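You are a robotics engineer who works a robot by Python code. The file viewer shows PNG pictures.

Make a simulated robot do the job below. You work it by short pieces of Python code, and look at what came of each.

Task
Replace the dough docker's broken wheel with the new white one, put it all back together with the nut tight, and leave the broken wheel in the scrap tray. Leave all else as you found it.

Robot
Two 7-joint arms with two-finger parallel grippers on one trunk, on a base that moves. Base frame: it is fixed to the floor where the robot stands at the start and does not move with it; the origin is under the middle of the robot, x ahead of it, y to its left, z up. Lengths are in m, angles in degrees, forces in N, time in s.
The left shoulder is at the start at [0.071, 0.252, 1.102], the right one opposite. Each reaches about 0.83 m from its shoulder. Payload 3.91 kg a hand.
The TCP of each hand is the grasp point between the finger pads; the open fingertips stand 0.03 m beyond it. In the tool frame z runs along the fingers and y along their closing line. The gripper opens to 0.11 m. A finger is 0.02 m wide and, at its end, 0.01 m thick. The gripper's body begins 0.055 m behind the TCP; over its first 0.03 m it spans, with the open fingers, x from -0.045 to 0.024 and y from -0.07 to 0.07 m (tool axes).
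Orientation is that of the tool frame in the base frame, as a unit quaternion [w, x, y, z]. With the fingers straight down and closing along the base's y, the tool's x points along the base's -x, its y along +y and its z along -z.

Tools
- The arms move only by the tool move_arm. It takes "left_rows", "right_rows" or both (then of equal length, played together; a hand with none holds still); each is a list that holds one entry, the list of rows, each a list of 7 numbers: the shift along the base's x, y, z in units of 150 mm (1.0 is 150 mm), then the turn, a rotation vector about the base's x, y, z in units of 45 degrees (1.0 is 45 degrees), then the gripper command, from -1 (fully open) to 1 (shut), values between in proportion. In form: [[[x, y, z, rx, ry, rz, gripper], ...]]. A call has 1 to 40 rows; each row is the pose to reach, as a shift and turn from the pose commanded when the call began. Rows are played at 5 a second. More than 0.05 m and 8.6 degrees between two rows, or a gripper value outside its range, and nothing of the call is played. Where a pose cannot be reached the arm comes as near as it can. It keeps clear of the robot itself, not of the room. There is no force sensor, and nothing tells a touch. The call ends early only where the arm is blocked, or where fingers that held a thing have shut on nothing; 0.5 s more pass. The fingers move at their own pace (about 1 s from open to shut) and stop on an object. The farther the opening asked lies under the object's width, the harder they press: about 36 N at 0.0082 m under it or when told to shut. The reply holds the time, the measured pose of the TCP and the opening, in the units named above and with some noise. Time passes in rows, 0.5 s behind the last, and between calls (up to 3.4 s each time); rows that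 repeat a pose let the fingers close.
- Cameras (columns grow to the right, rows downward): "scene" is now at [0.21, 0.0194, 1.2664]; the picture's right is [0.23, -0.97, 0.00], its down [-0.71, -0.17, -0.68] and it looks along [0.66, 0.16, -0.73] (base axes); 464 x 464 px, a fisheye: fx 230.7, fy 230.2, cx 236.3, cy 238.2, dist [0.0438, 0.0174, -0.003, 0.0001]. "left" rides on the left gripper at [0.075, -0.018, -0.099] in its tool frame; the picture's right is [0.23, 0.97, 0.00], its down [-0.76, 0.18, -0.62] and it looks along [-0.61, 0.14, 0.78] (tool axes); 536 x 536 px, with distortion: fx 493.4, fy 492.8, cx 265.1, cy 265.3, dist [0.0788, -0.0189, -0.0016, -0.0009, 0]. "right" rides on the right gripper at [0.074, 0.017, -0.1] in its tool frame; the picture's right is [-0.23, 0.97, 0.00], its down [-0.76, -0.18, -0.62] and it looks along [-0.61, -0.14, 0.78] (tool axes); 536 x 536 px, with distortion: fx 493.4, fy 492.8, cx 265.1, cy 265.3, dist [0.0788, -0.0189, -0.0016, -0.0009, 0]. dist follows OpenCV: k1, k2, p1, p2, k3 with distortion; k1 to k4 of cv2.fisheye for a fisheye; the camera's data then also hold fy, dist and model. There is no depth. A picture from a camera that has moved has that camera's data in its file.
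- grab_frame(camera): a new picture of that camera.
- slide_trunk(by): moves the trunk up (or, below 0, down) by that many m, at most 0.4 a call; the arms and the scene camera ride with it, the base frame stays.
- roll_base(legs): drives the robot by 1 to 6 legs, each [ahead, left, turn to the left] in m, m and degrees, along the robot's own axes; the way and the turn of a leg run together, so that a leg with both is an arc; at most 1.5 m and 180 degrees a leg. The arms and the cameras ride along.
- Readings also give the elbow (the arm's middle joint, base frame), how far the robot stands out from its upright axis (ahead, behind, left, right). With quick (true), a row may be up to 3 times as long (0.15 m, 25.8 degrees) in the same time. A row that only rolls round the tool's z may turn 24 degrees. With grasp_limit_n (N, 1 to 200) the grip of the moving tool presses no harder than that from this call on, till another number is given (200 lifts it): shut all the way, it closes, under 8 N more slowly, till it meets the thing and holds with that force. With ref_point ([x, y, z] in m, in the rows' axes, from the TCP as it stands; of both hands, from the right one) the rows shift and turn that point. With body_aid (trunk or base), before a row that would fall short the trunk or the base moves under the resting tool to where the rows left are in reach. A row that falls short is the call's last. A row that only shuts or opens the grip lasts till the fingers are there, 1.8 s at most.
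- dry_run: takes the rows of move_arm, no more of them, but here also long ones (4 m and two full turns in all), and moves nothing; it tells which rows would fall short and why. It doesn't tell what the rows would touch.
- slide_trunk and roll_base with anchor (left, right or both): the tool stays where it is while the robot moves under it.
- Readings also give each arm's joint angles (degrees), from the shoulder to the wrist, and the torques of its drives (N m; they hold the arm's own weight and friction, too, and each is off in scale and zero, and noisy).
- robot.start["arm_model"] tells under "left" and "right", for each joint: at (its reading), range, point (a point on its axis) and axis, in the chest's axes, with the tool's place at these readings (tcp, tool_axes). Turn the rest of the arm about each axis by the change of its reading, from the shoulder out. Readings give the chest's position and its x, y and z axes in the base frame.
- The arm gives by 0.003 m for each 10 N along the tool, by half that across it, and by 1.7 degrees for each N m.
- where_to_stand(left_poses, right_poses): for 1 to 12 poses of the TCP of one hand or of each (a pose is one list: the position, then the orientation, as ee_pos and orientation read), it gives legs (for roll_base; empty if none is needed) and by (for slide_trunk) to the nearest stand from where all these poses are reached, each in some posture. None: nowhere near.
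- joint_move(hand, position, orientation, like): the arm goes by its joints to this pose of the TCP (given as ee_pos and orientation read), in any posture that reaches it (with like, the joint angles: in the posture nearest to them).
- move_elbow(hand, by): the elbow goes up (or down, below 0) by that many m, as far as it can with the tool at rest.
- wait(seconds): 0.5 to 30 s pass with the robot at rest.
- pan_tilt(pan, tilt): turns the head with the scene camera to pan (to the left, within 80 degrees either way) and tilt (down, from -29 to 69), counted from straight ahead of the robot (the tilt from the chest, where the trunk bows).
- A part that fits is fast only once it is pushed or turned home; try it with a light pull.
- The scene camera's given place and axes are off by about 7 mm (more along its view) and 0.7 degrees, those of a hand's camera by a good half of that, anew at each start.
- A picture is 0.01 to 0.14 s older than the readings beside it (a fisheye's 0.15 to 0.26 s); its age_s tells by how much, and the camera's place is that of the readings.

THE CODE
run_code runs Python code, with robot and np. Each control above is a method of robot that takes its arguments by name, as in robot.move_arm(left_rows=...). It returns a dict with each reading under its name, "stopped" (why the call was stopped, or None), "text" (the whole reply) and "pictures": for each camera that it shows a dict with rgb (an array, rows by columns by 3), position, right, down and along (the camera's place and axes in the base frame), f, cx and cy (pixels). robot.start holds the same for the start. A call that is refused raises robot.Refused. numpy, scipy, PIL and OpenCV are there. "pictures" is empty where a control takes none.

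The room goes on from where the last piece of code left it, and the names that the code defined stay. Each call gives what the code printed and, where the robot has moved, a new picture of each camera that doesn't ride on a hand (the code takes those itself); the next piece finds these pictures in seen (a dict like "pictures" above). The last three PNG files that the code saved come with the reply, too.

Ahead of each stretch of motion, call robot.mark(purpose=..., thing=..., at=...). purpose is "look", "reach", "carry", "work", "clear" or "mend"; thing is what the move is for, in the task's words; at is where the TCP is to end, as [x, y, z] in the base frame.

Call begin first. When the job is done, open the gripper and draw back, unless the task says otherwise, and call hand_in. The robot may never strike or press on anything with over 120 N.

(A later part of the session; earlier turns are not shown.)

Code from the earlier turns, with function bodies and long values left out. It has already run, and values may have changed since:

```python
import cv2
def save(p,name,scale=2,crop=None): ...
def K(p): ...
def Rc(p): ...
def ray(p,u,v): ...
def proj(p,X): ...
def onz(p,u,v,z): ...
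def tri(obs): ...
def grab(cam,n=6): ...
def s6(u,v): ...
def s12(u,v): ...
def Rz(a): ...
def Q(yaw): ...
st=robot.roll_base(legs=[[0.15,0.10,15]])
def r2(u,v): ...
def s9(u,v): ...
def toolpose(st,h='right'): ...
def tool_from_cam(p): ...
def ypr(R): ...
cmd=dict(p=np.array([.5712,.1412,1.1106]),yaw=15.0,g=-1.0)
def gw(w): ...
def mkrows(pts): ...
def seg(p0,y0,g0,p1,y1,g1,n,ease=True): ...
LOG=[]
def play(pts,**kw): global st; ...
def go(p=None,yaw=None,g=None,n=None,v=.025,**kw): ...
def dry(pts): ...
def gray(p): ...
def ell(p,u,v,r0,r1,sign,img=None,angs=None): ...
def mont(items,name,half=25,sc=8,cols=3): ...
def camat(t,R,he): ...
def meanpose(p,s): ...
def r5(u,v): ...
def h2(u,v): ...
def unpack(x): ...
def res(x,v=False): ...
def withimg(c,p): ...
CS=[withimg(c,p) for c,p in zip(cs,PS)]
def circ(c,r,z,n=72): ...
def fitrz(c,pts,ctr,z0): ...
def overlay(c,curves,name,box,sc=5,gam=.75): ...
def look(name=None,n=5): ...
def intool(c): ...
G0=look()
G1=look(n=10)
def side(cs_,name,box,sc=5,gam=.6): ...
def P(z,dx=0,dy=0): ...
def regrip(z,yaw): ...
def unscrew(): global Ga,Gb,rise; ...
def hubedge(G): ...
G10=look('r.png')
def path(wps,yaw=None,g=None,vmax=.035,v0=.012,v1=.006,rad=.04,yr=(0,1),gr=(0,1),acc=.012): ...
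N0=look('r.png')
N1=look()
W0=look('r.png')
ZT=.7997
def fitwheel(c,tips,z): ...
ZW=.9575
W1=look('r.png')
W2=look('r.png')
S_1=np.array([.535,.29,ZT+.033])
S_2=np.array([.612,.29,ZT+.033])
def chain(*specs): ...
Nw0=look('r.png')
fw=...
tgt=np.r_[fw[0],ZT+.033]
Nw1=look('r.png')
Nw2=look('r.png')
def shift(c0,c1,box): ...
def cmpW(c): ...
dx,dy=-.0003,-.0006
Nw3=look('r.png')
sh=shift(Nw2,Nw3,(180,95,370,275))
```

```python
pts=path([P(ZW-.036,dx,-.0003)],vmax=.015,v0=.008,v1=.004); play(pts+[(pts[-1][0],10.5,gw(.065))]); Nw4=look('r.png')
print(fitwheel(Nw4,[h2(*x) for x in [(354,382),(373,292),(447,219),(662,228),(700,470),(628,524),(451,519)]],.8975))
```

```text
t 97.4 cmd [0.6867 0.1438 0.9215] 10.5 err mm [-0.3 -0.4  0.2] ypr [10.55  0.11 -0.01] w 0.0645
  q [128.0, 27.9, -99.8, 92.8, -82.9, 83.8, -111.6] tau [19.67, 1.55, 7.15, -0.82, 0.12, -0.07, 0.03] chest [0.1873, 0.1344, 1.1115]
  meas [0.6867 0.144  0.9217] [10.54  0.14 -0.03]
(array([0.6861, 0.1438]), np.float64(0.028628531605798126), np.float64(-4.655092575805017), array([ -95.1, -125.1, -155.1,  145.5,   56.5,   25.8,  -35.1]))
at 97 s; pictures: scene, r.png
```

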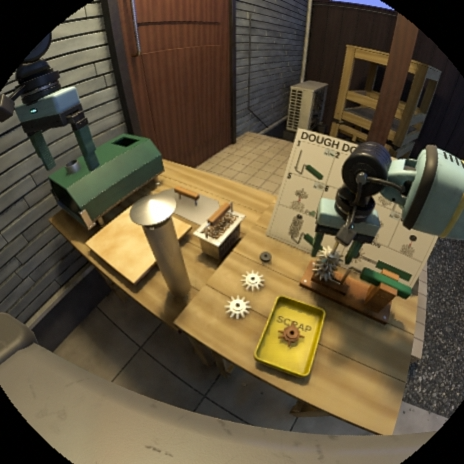

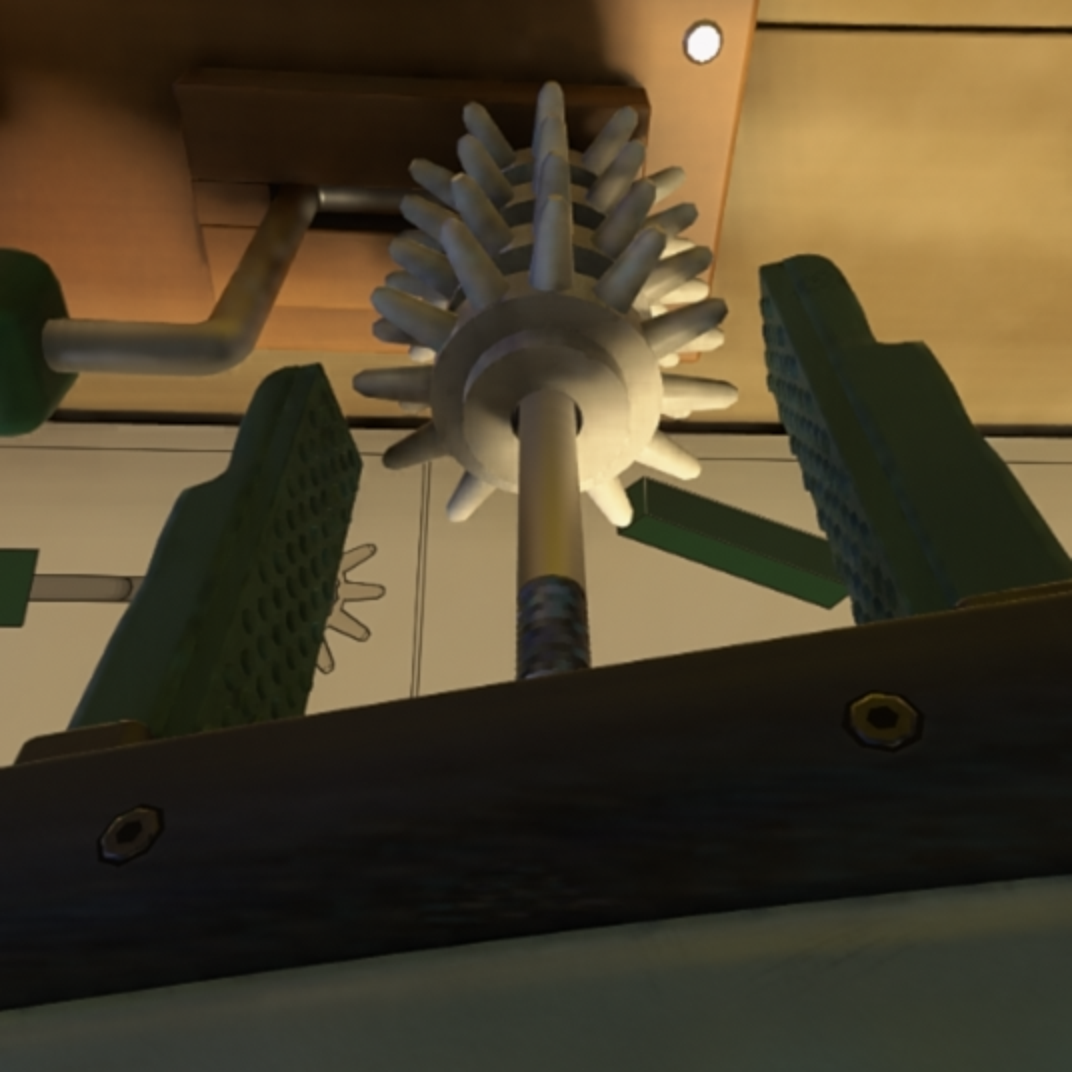

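```python
robot.mark(purpose='reach',thing='the second white wheel',at=list(S_2))
play(path([P(1.03),[S_2[0],S_2[1],1.0],S_2],g=gw(.068),rad=.04,vmax=.04,gr=(.1,.3))); X0=look('r.png')
print(ell(X0,273,209,12,21,1)[0])
```

```text
t 101.4 cmd [0.612  0.29   0.8327] 10.5 err mm [-1.   0.2 -1.6] ypr [10.44  0.24  0.09] w 0.0677
  q [120.1, 3.3, -104.9, 80.2, -86.9, 75.3, -99.0] tau [19.83, 0.98, 6.58, -0.69, 0.09, -0.06, 0.04] chest [0.1872, 0.1344, 1.112]
  meas [0.612  0.2904 0.8316] [10.49  0.15  0.1 ]
((271.64453125, 210.52081298828125), (30.63571548461914, 35.33560562133789), 83.44245910644531)
at 101 s; pictures: scene, r.png
```

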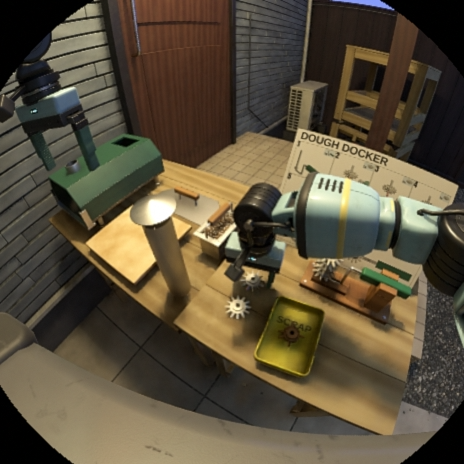

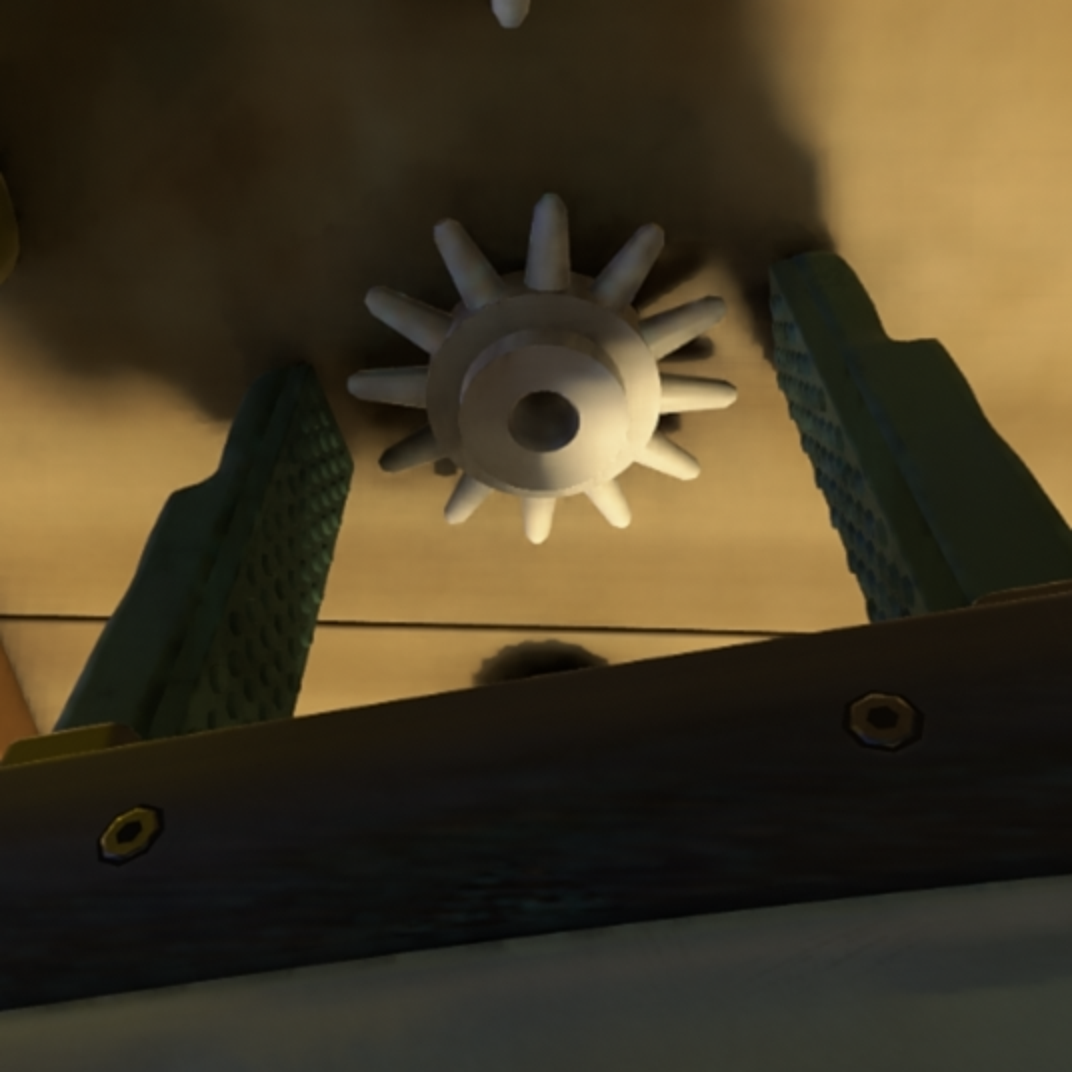

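```python
play([(cmd['p'],10.5,1.0)]); assert .052<st['right_gripper_width']<.057
robot.mark(purpose='carry',thing='the second white wheel',at=list(P(1.003)))
play(path([[S_2[0],S_2[1],1.02],P(1.022),P(1.003,-.0002,-.0002)],rad=.07,vmax=.04)); X1=look('r.png'); cmpW(X1)
```

```text
t 102.6 cmd [0.612  0.29   0.8327] 10.5 err mm [-1.7 -0.1 -1.6] ypr [10.44  0.24  0.09] w 0.0549
  q [120.1, 3.3, -104.8, 80.3, -86.8, 75.4, -99.0] tau [19.73, 1.22, 6.64, -0.79, 0.14, -0.02, 0.01] chest [0.1872, 0.1344, 1.112]
t 106.1 cmd [0.6868 0.1439 1.003 ] 10.5 err mm [ 0.6 -1.7  0.5] ypr [10.44  0.24  0.09] w 0.0548
  q [134.6, 27.5, -95.6, 90.3, -76.6, 91.3, -113.1] tau [19.87, 1.56, 6.93, -1.4, 0.11, -0.08, 0.05] chest [0.1873, 0.1345, 1.112]
  meas [0.6875 0.1432 1.0031] [10.48  0.16  0.06]
wire (array([ 0.83, -0.29]), 0.997) nut (array([ 1.23, -1.57]), 0.999) board (array([0.86, 0.13]), 1.0) board2 (array([ 1.32, -0.44]), 0.98)
hole ((273.0953369140625, 209.77084350585938), (30.30852508544922, 35.460472106933594), 84.68009948730469) ((272.7088317871094, 209.25439453125), (30.684602737426758, 35.49116516113281), 84.81565856933594)
at 106 s; pictures: scene, r.png
```

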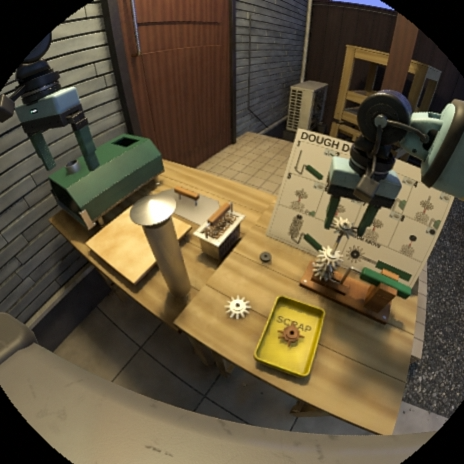

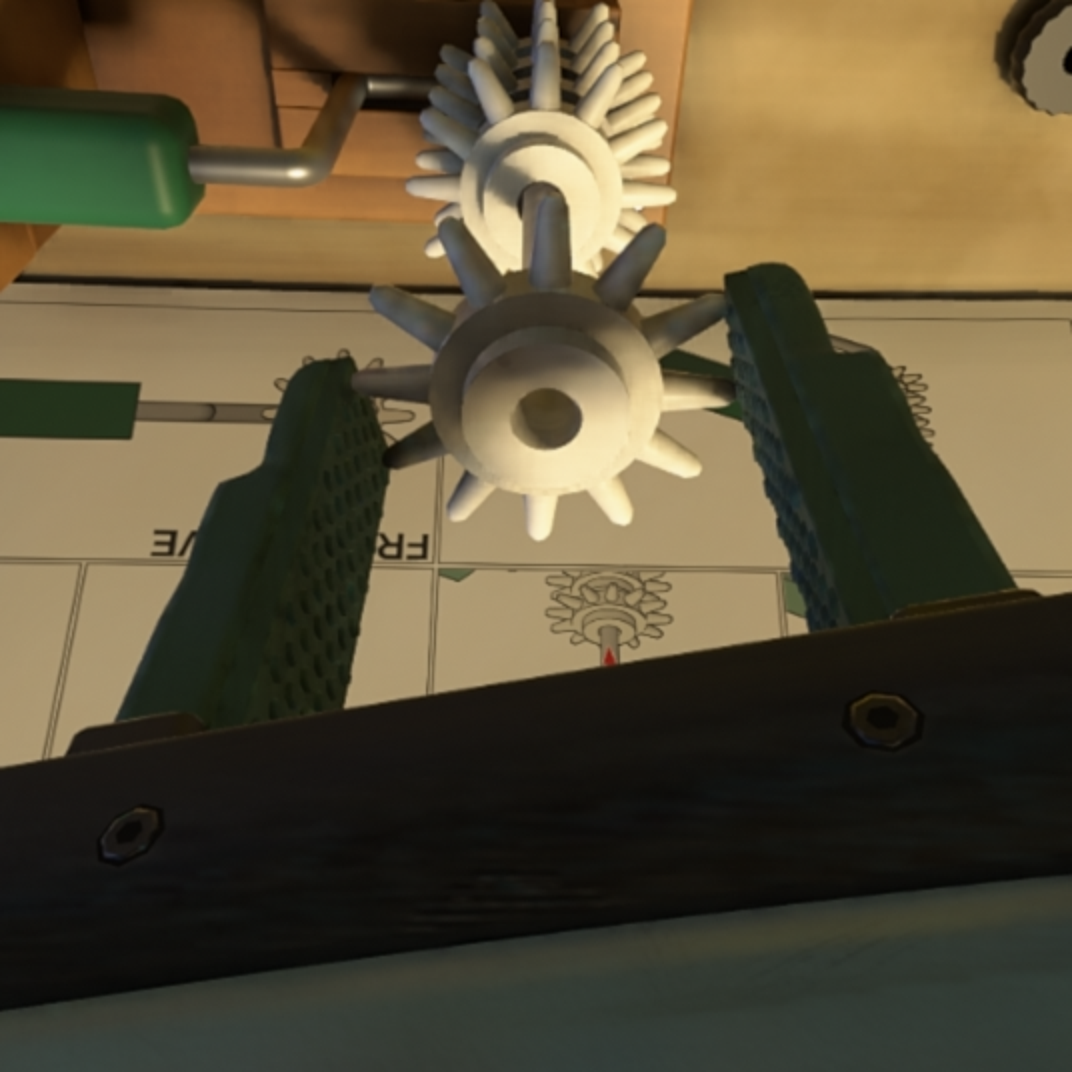

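```python
def thread_wheel(ref,dx,dy,zf,thing):
    robot.mark(purpose='carry',thing=thing,at=list(P(zf)))
    play([(P(z,dx,dy),10.5,1) for z in (.998,.994,.991,.986)]); c=look('a.png')
    d=np.subtract(ell(c,273,209,12,21,1)[0][0],ell(ref,273,209,12,21,1)[0][0]); print('slip px',d)
    assert np.abs(d).max()<1.5 and st['right_joint torques'][0]>17.5
    pts=path([P(zf,dx,dy)],vmax=.015,v0=.008,v1=.004); play(pts+[(pts[-1][0],10.5,gw(.068))]); return look('r.png')
X2=thread_wheel(X1,-.0004,0,ZW-.018,'the second white wheel')
```

```text
t 107.2 cmd [0.6866 0.1441 0.986 ] 10.5 err mm [ 0.1 -1.1  0.3] ypr [10.55  0.24  0.09] w 0.0548
  q [133.1, 27.7, -96.2, 91.3, -78.0, 89.8, -112.6] tau [19.68, 1.42, 7.1, -1.26, 0.15, -0.1, 0.03] chest [0.1873, 0.1344, 1.112]
  meas [0.6871 0.1434 0.9866] [10.54  0.15  0.09]
slip px [0.0599 0.4887]
t 108.9 cmd [0.6866 0.1441 0.9395] 10.5 err mm [-0.4  0.7 -1.4] ypr [10.44  0.24  0.09] w 0.0675
  q [128.7, 28.0, -98.0, 92.5, -82.0, 85.9, -111.8] tau [19.83, 0.46, 7.07, -1.3, 0.17, -0.02, 0.01] chest [0.1872, 0.1344, 1.112]
  meas [0.6874 0.1446 0.9387] [10.5   0.17  0.1 ]
at 109 s; pictures: scene, a.png, r.png
```

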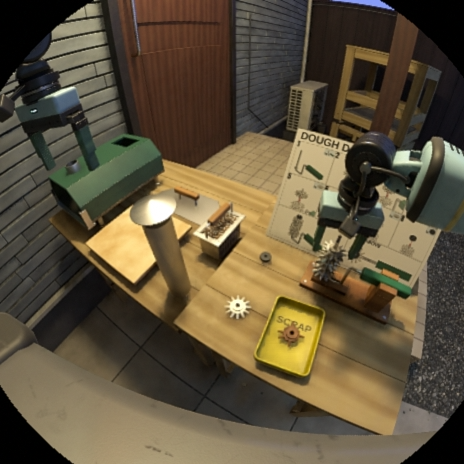

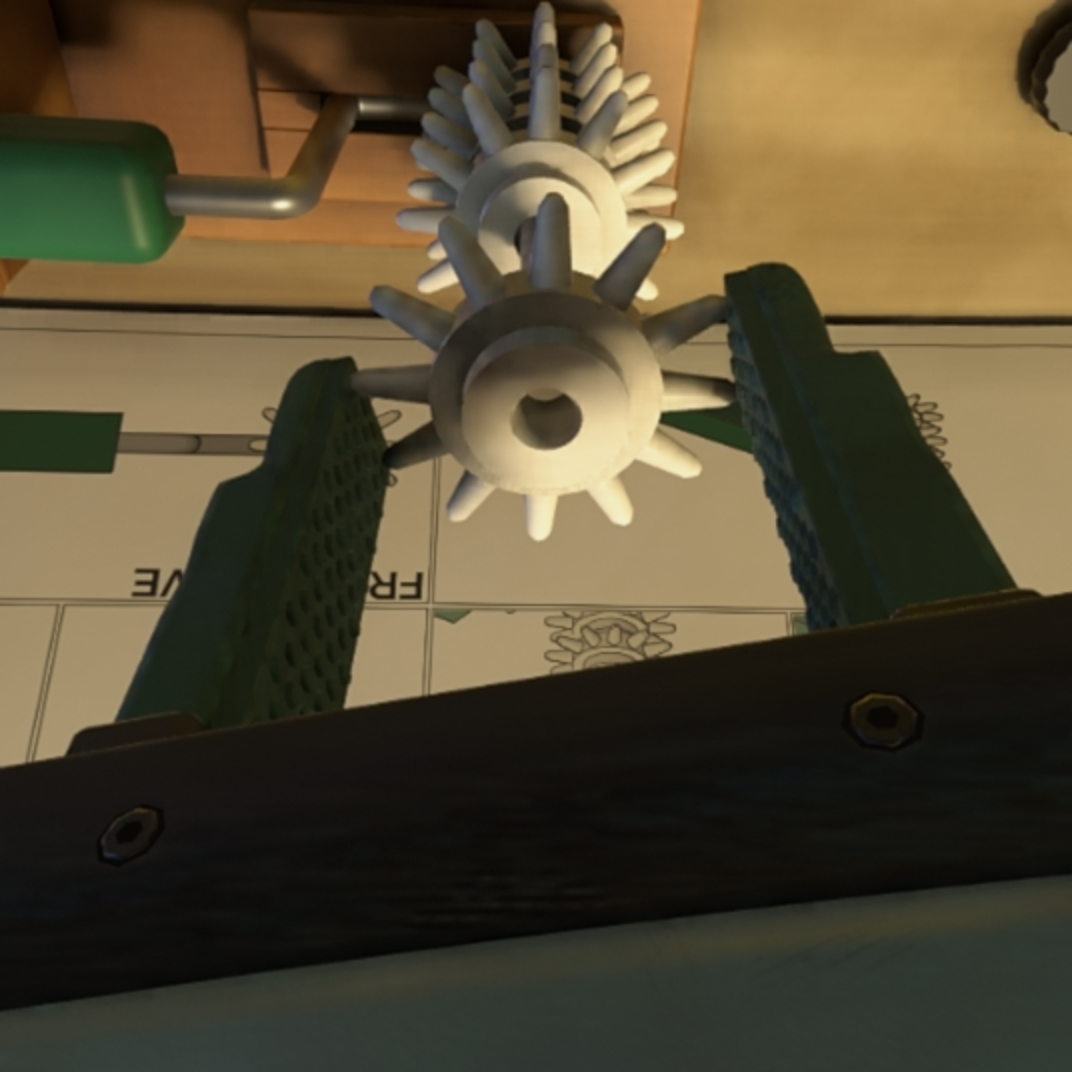

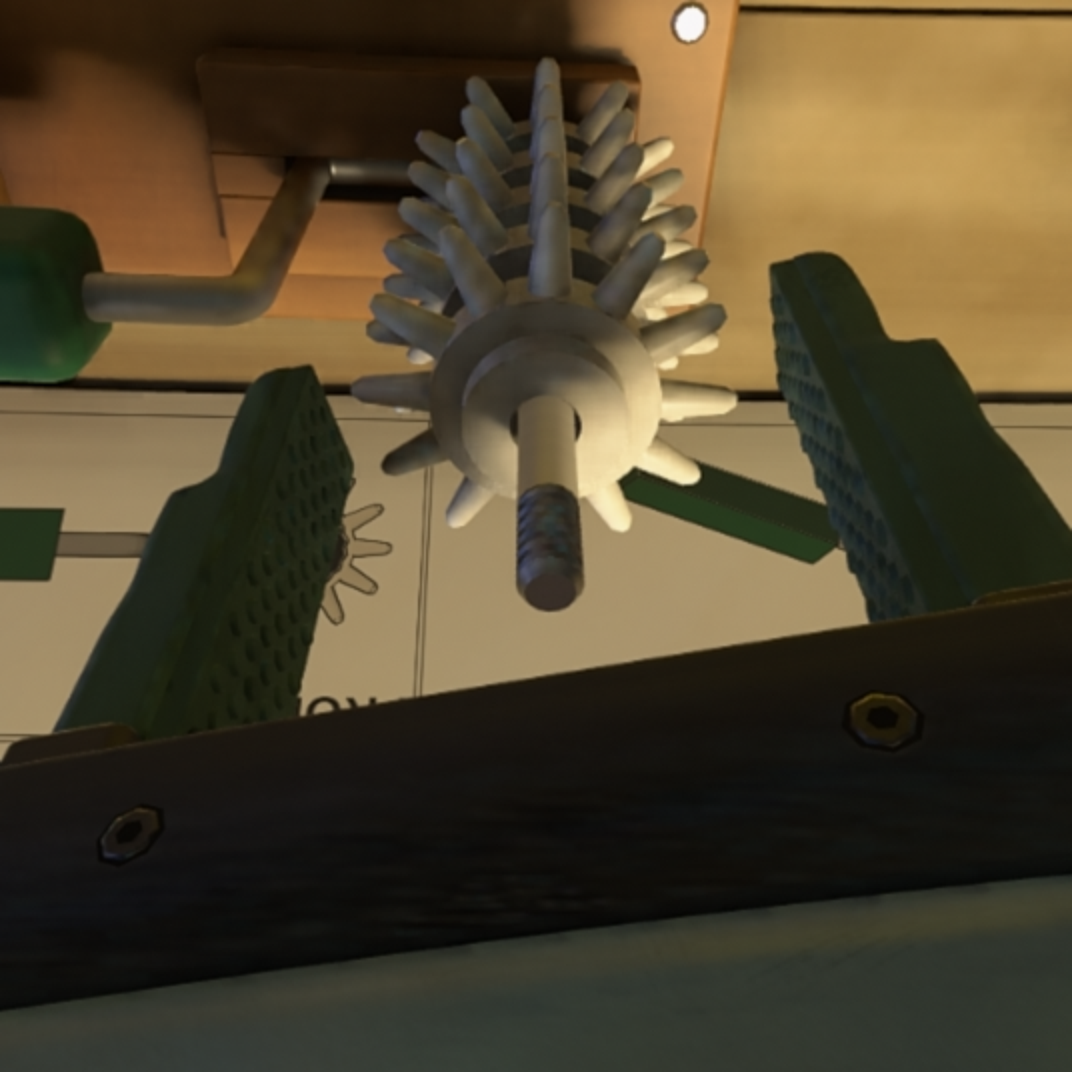

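```python
robot.mark(purpose='reach',thing='the top white wheel',at=list(S_1))
play(path([P(1.03),[S_1[0],S_1[1],1.0],S_1],rad=.04,vmax=.04)); Y0=look('a.png')
e_=ell(Y0,273,209,12,21,1)[0]; print(e_); assert abs(e_[0][0]-273)<7 and abs(e_[0][1]-209.7)<4
play([(cmd['p'],10.5,1.0)]); assert .052<st['right_gripper_width']<.057
robot.mark(purpose='carry',thing='the top white wheel',at=list(P(1.003)))
play(path([[S_1[0],S_1[1],1.02],P(1.022),P(1.003,-.0003,-.0001)],rad=.07,vmax=.04)); Y1=look('r.png'); cmpW(Y1)
```

```text
t 113.2 cmd [0.535  0.29   0.8327] 10.5 err mm [ 0.2 -1.  -0.1] ypr [10.44  0.24  0.09] w 0.0675
  q [121.7, 2.2, -105.9, 93.6, -88.7, 73.9, -84.5] tau [17.89, 1.04, 6.68, -0.82, 0.1, -0.12, 0.04] chest [0.1872, 0.1343, 1.112]
  meas [0.5355 0.2899 0.8321] [10.54  0.17  0.05]
((274.396484375, 208.1600799560547), (31.15789222717285, 33.52967071533203), 80.72990417480469)
t 114.4 cmd [0.535  0.29   0.8327] 10.5 err mm [ 0.1 -0.9  0.1] ypr [10.44  0.24  0.09] w 0.0546
  q [121.7, 2.2, -105.9, 93.6, -88.7, 74.0, -84.5] tau [17.76, 1.14, 6.75, -0.68, 0.1, -0.12, 0.0] chest [0.1872, 0.1344, 1.112]
t 118.2 cmd [0.6867 0.144  1.003 ] 10.5 err mm [0.4 0.1 0. ] ypr [10.67  0.1  -0.12] w 0.0546
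  q [134.8, 27.3, -95.5, 90.3, -76.7, 91.6, -113.0] tau [19.16, 1.07, 6.71, -1.42, 0.09, -0.12, 0.06] chest [0.1877, 0.1326, 1.1087]
  meas [0.6877 0.1446 1.0032] [10.6   0.02 -0.2 ]
wire (array([ 1.35, -1.18]), 0.994) nut (array([ 3.03, -2.21]), 0.998) board (array([ 1.59, -1.14]), 0.999) board2 (array([ 1.53, -0.89]), 0.986)
hole ((273.0953369140625, 209.77084350585938), (30.30852508544922, 35.460472106933594), 84.68009948730469) ((272.9737243652344, 209.43240356445312), (30.731548309326172, 35.36518096923828), 82.26968383789062)
at 118 s; pictures: scene, a.png, r.png
```

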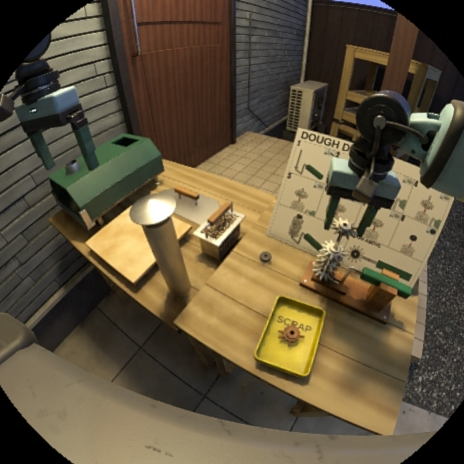

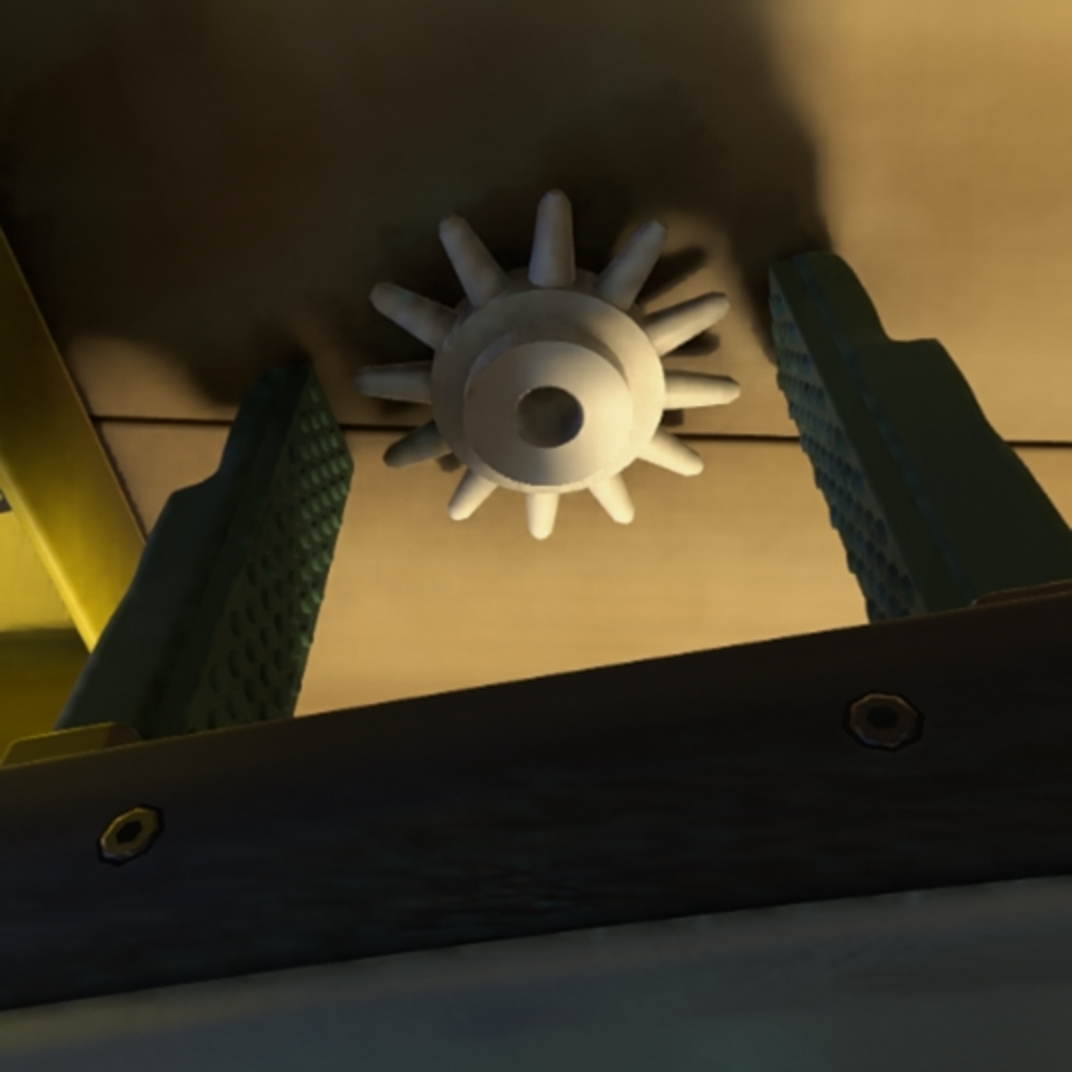

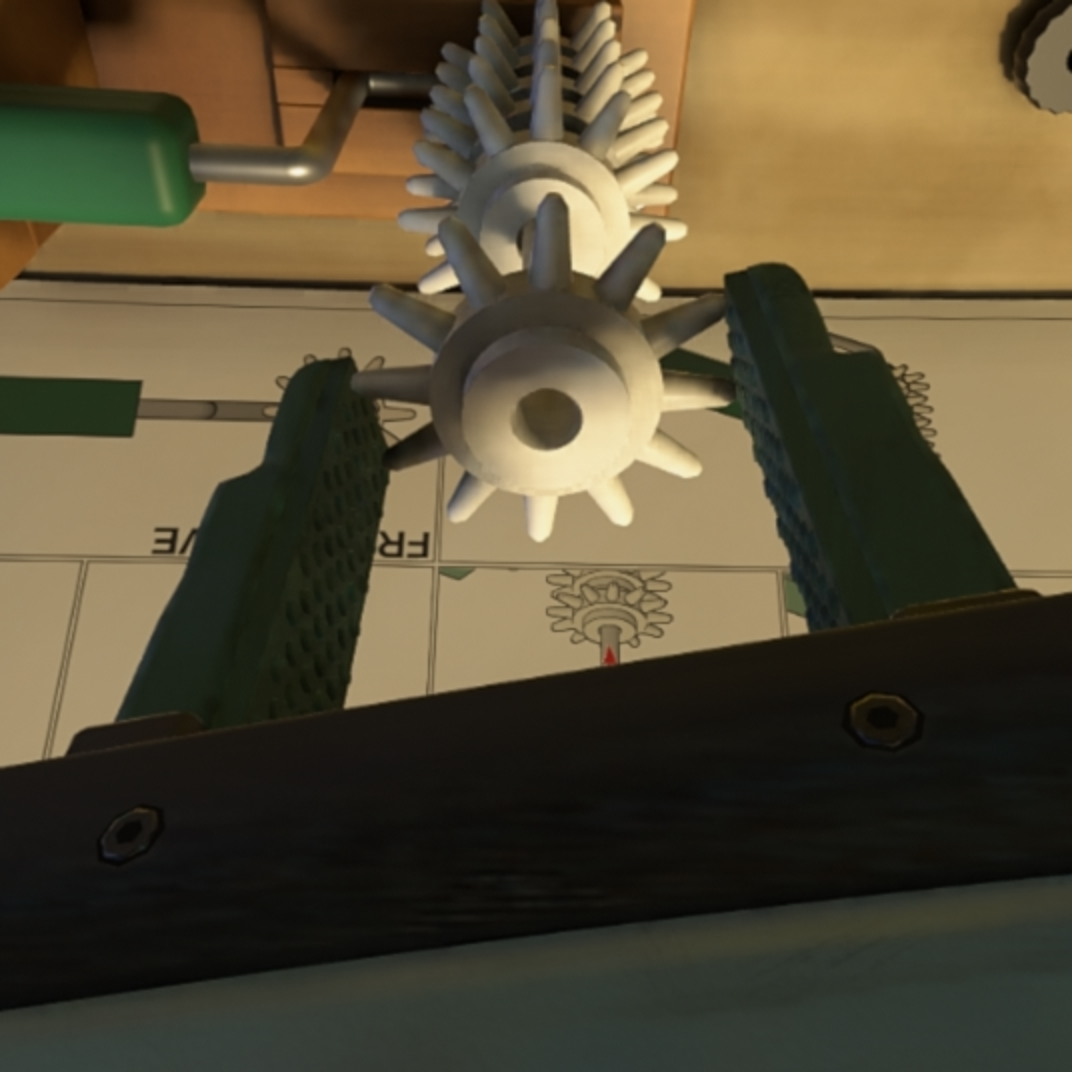

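```python
Y2=thread_wheel(Y1,-.0003,0,ZW,'the top white wheel')
side([W1,Y2],'a.png',(170,10,380,290),4,.7)
```

```text
t 119.5 cmd [0.6867 0.1441 0.986 ] 10.5 err mm [-0.7  1.1 -0.6] ypr [10.67  0.1  -0.12] w 0.0546
  q [133.2, 27.5, -96.2, 91.3, -78.1, 90.1, -112.4] tau [19.53, 0.83, 7.03, -1.59, 0.18, 0.02, -0.01] chest [0.1877, 0.1326, 1.1087]
  meas [0.686  0.1453 0.9859] [10.59 -0.02 -0.15]
slip px [0.0767 0.1142]
t 120.8 cmd [0.6867 0.1441 0.9575] 10.5 err mm [ 0.6 -1.1 -1.1] ypr [10.67  0.1  -0.12] w 0.0677
  q [130.6, 27.7, -97.2, 91.9, -80.4, 87.8, -112.1] tau [19.69, 0.55, 7.04, -1.36, 0.19, -0.02, 0.0] chest [0.1877, 0.1327, 1.1087]
  meas [0.6873 0.1444 0.9567] [10.64  0.08 -0.15]
at 121 s; pictures: scene, r.png, a.png
```

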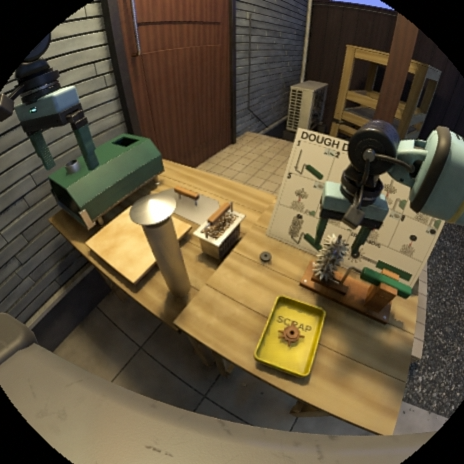

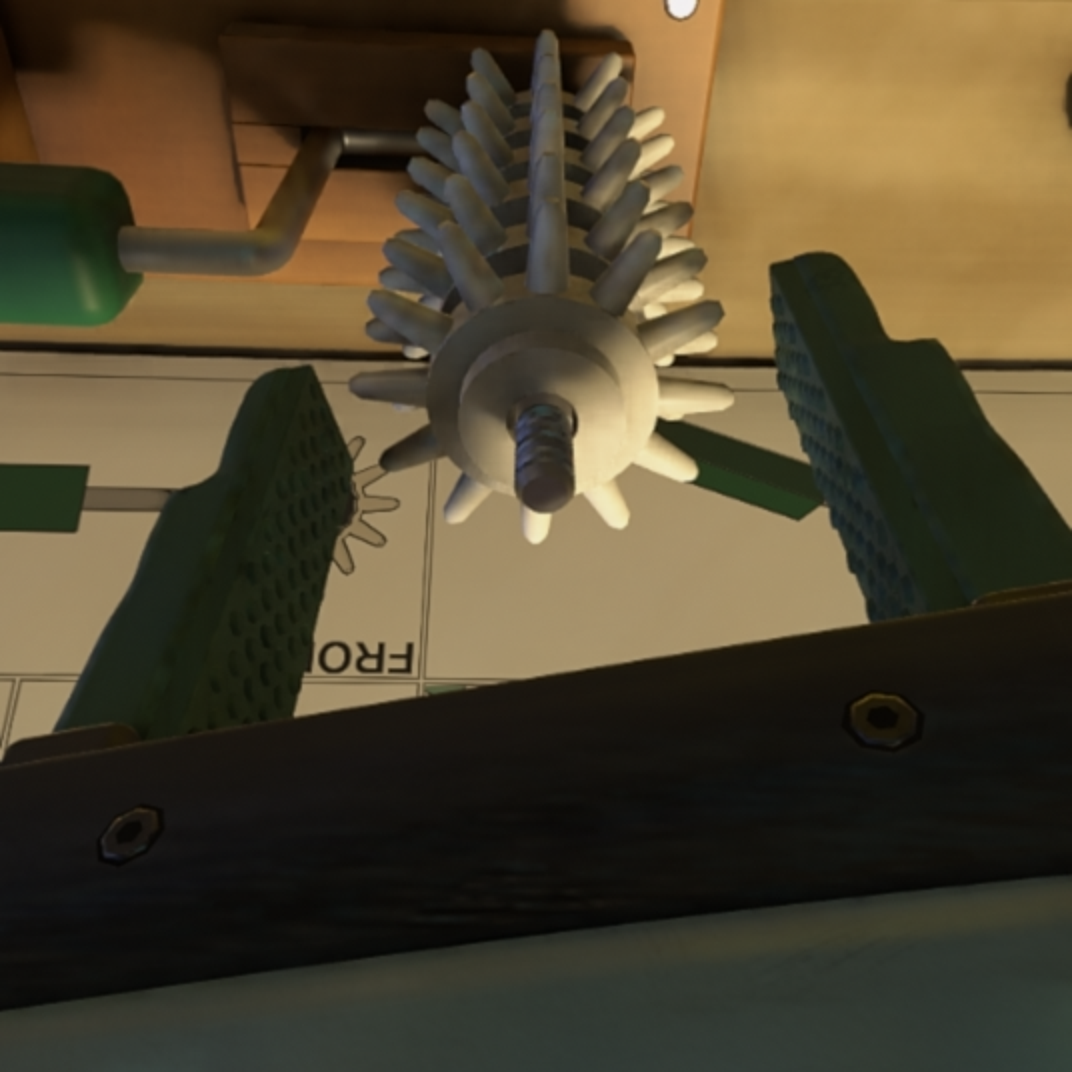

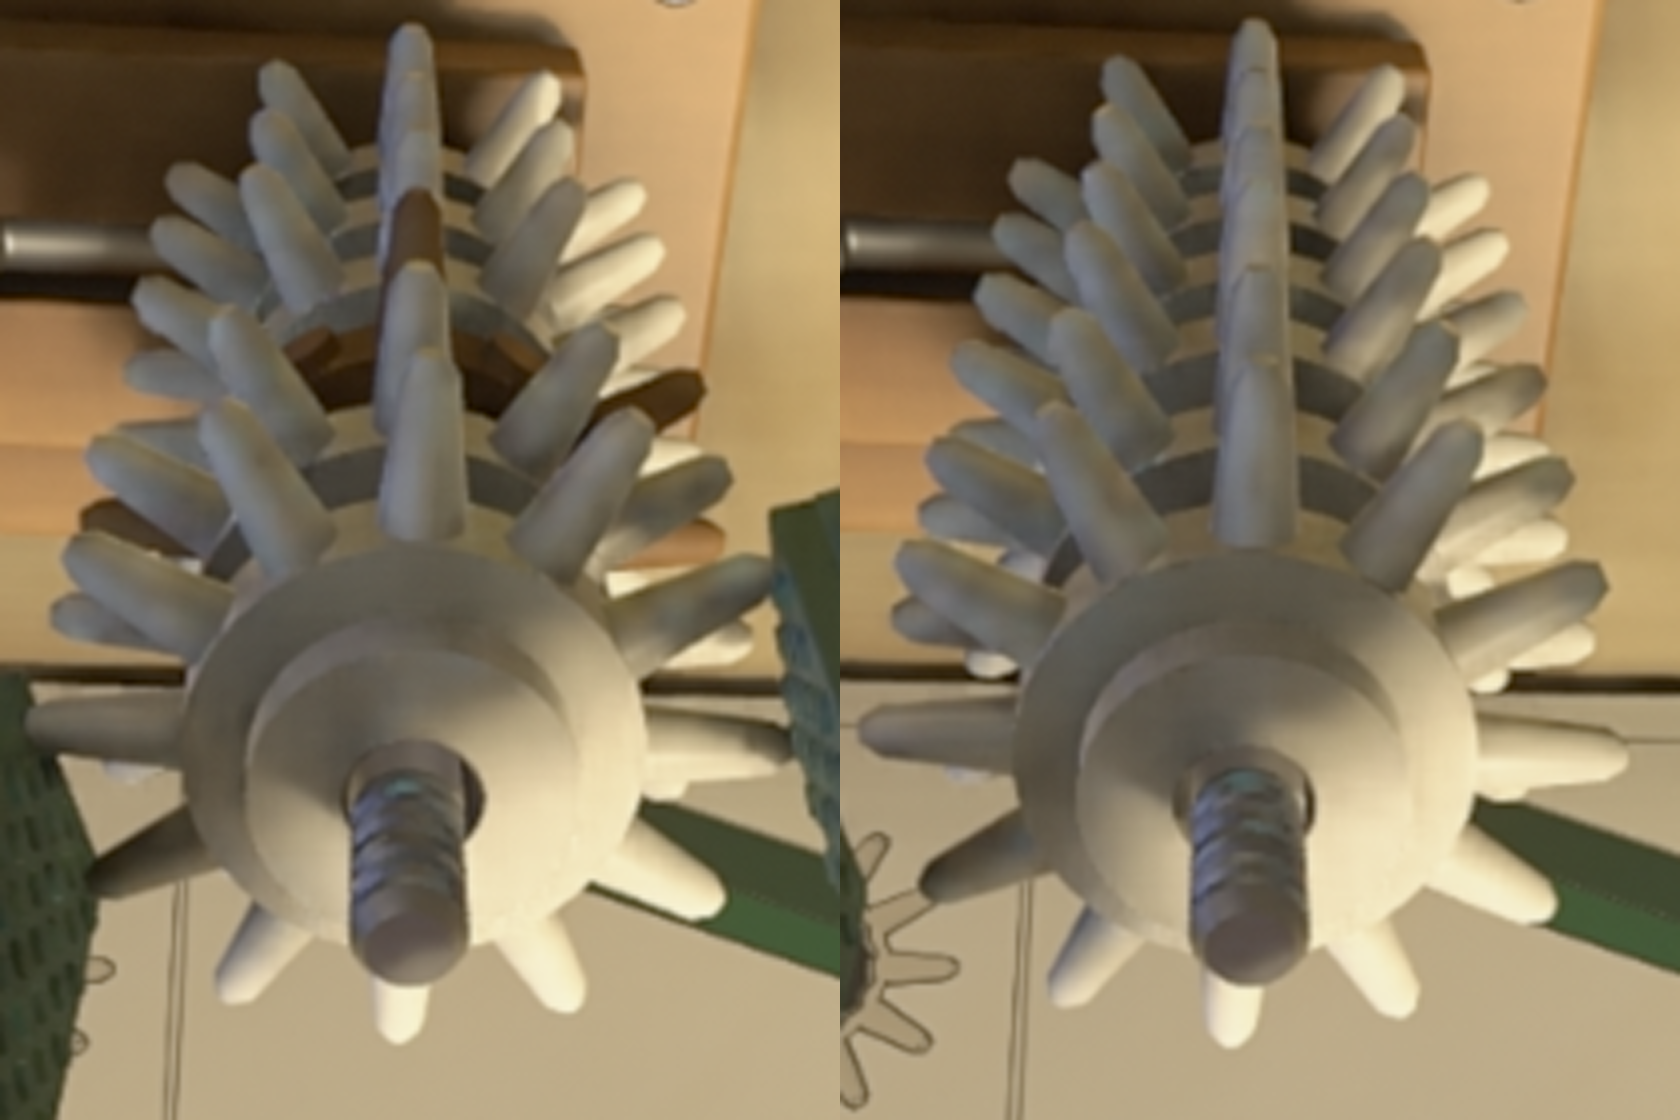

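```python
NP=np.array([.69,.29,.832])
robot.mark(purpose='reach',thing='the nut',at=list(NP))
pts=path([P(1.03),[.69,.29,1.015],NP],yaw=60,g=gw(.044),rad=.045,vmax=.04,yr=(.15,.7),gr=(.25,.7))
play(pts); M0=look('r.png'); print(ell(M0,272,202,10,17,1)[0])
```

```text
t 124.4 cmd [0.69  0.29  0.832] 60.0 err mm [ 2.   0.3 10.7] ypr [60.   -0.95 -0.51] w 0.0437
  q [117.4, 0.4, -100.3, 60.8, -87.8, 80.2, -164.4] tau [8.82, 0.45, -0.14, 0.62, 1.05, 0.1, 0.11] chest [0.1866, 0.1343, 1.1122]
  meas [0.6927 0.2914 0.8428] [60.04 -1.04 -0.51]
((274.51617431640625, 203.72415161132812), (28.207630157470703, 31.79241371154785), 173.7721405029297)
at 125 s; pictures: scene, r.png
```

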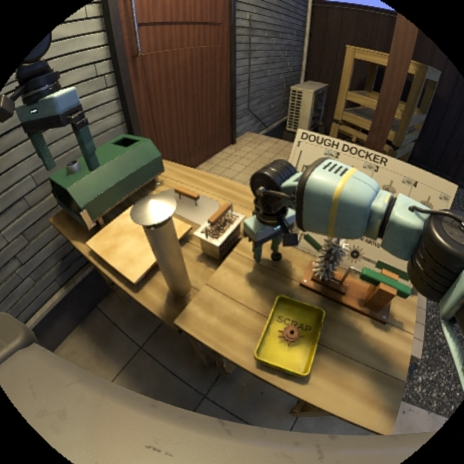

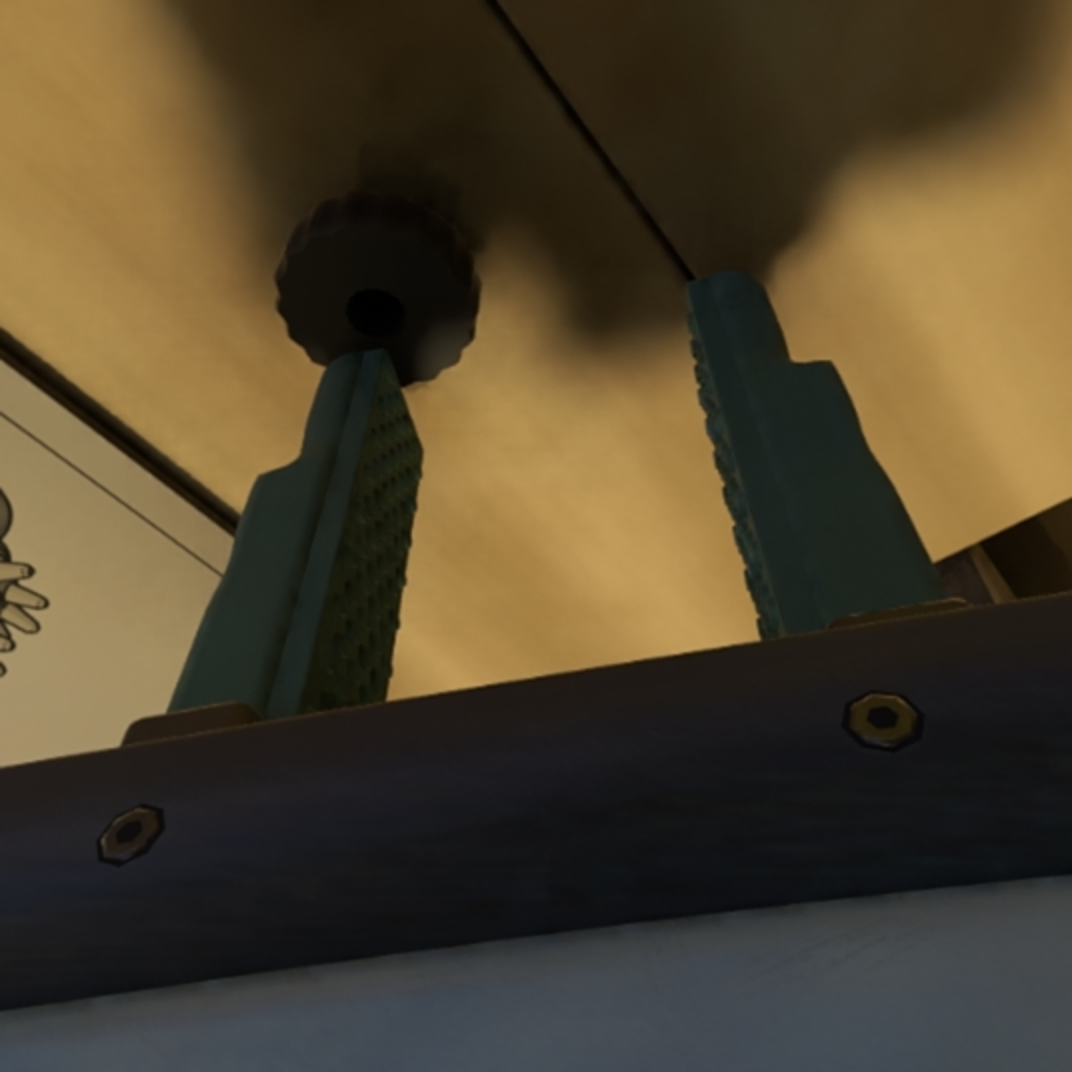

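```python
print(st['text'])
M0=look(n=8)
print('N1',onz(N1,272.6,206.1,.812))
for c in (W0,Y1): print('before (left edge, bottom edge of top face)',onz(c,*h2(1019,70),.812),onz(c,*h2(1062,118),.812),onz(c,*h2(1060,64),.812))
e_=ell(M0,187,156,8,18,1)[0]; print(e_,onz(M0,*e_[0],.812))
Sn=grab('scene',8); save(Sn,'s.png',9,(225,200,355,310))
side([M0],'a.png',(120,80,260,230),7,.45)
print(LOG[-1][1]['pictures'].keys())
```

```text
time_s: 124.4
left_ee_pos: [0.4868, 0.597, 1.1372]
left_orientation: [0.002, -0.132, 0.991, 0.0]
left_gripper_width: 0.1101
left_joint angles: [5.3, 129.1, 38.3, 97.7, 125.9, -92.2, 29.5]
left_joint torques: [12.74, 9.56, 5.49, -3.48, 0.0, -0.02, 0.28]
left_elbow: [0.1859, 0.6468, 1.2956]
right_ee_pos: [0.692, 0.2903, 0.8427]
right_orientation: [0.005, -0.5, 0.866, -0.008]
right_gripper_width: 0.0437
right_joint angles: [117.4, 0.4, -100.3, 60.8, -87.8, 80.2, -164.4]
right_joint torques: [8.82, 0.45, -0.14, 0.62, 1.05, 0.1, 0.11]
right_elbow: [0.5835, 0.0067, 1.0838]
right joints allow a turn about the tool's z of: [340.0, 0.0]
trunk travel left (down, up): [-0.366, 0.148]
robot x, y, heading: [0.1371, 0.1182, 15.5]
stands out: [0.636, 0.303, 0.579, 0.31]
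chest position: [0.1866, 0.1343, 1.1122]
chest axes: [[0.8401, 0.2264, -0.4929], [-0.2602, 0.9656, -0.0001], [0.4759, 0.1283, 0.8701]]
head pan, tilt: [13.1, 47.0]
  meas [0.6927 0.2914 0.8428] [60.04 -1.06 -0.52]
N1 [0.6892 0.2905 0.812 ]
before (left edge, bottom edge of top face) [0.6904 0.2756 0.812 ] [0.7037 0.2908 0.812 ] [0.6896 0.2861 0.812 ]
before (left edge, bottom edge of top face) [0.6918 0.2745 0.812 ] [0.7052 0.2897 0.812 ] [0.6911 0.2849 0.812 ]
((187.5147247314453, 157.7505340576172), (27.229894638061523, 30.493337631225586), 145.00796508789062) [0.7058 0.2673 0.812 ]
dict_keys([])
at 125 s; pictures: s.png, a.png
```

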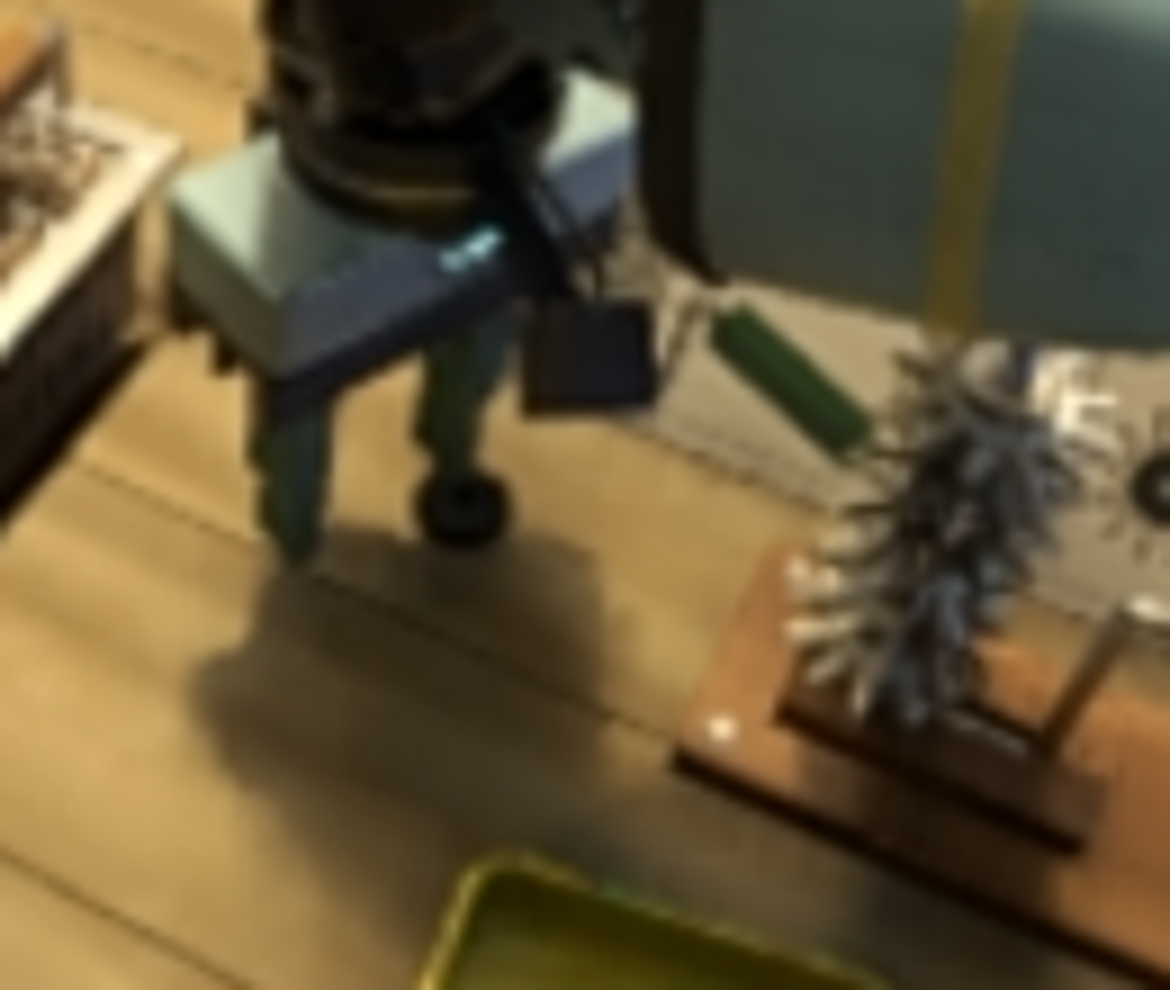

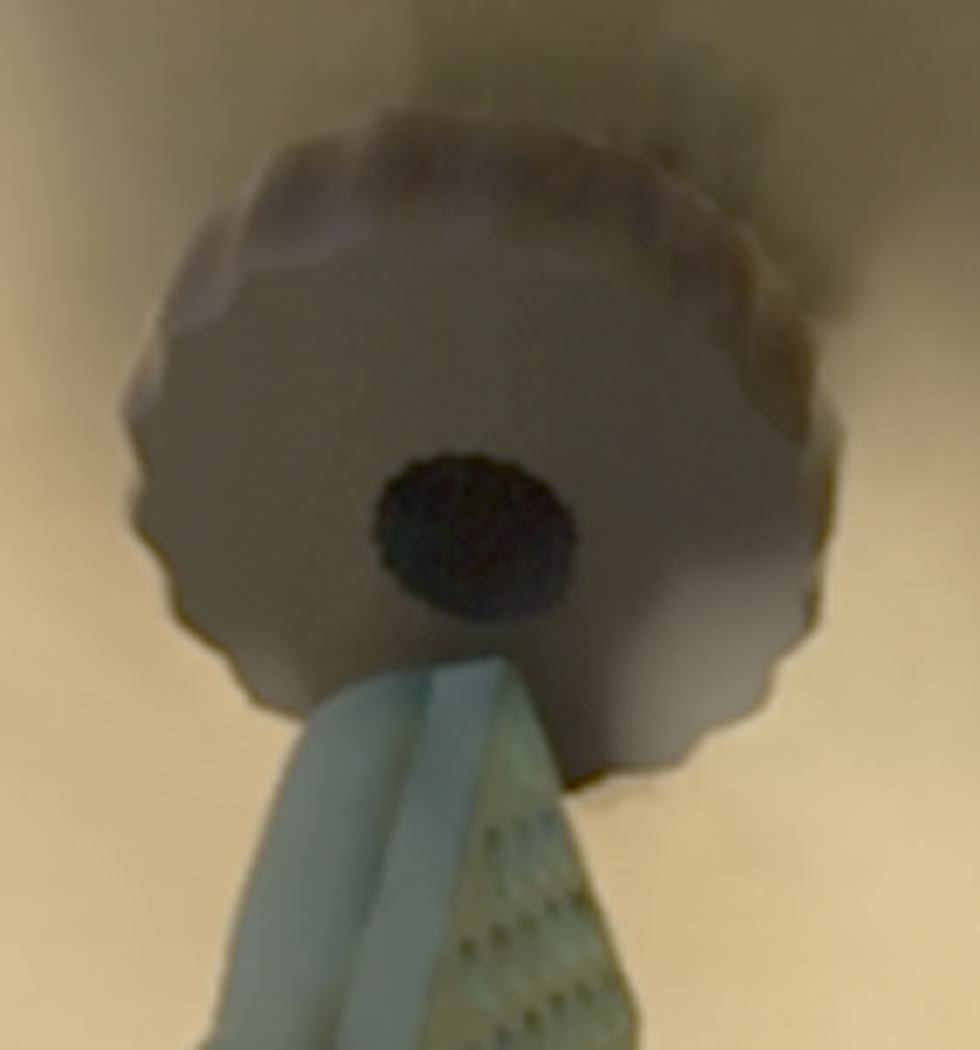

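```python
print('board pt',tri([(CS[1],*h2(749,601)),(G0,*h2(140,591)),(G10,*h2(497,643))]))
print('board cross',tri([(G1,*h2(114,458)),(W0,*h2(434,567)),(CS[1],*h2(451,605))]))
print('board foot',onz(M0,*h2(5,345),.80),onz(M0,*h2(232,535),.80),onz(N0,*h2(5,430),.80),onz(N0,*h2(260,622),.80))
robot.mark(purpose='mend',thing='the nut',at=[.704,.27,.865])
play([(np.array([.691,.29,.843]),60,gw(.044)),(np.array([.692,.29,.853]),59,gw(.044)),(np.array([.696,.283,.863]),56,gw(.05)),(np.array([.703,.272,.867]),53,gw(.054)),(np.array([.7058,.2673,.865]),52,gw(.054))])
M1=look('r.png')
```

```text
board pt (array([0.8027, 0.247 , 0.8737]), [array([0.3, 0.8]), array([ 0.4, -0.4]), array([ 0.2, -0.7])])
board cross (array([0.7984, 0.109 , 0.8854]), [array([0.2, 0.2]), array([0.1, 0.5]), array([-0.2, -0.4])])
board foot [0.7605 0.233  0.8   ] [0.7664 0.2817 0.8   ] [0.7614 0.2409 0.8   ] [0.7668 0.2942 0.8   ]
t 126.0 cmd [0.7058 0.2673 0.865 ] 52 err mm [-0.3 -0.9  0.9] ypr [52.21 -0.1  -0.21] w 0.0535
  q [119.5, 4.6, -99.0, 63.7, -86.2, 82.1, -158.1] tau [21.39, 1.5, 5.82, -0.47, 0.07, -0.09, 0.03] chest [0.1871, 0.1338, 1.1129]
  meas [0.7061 0.2675 0.8656] [52.16 -0.07 -0.26]
at 126 s; pictures: scene, r.png
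```

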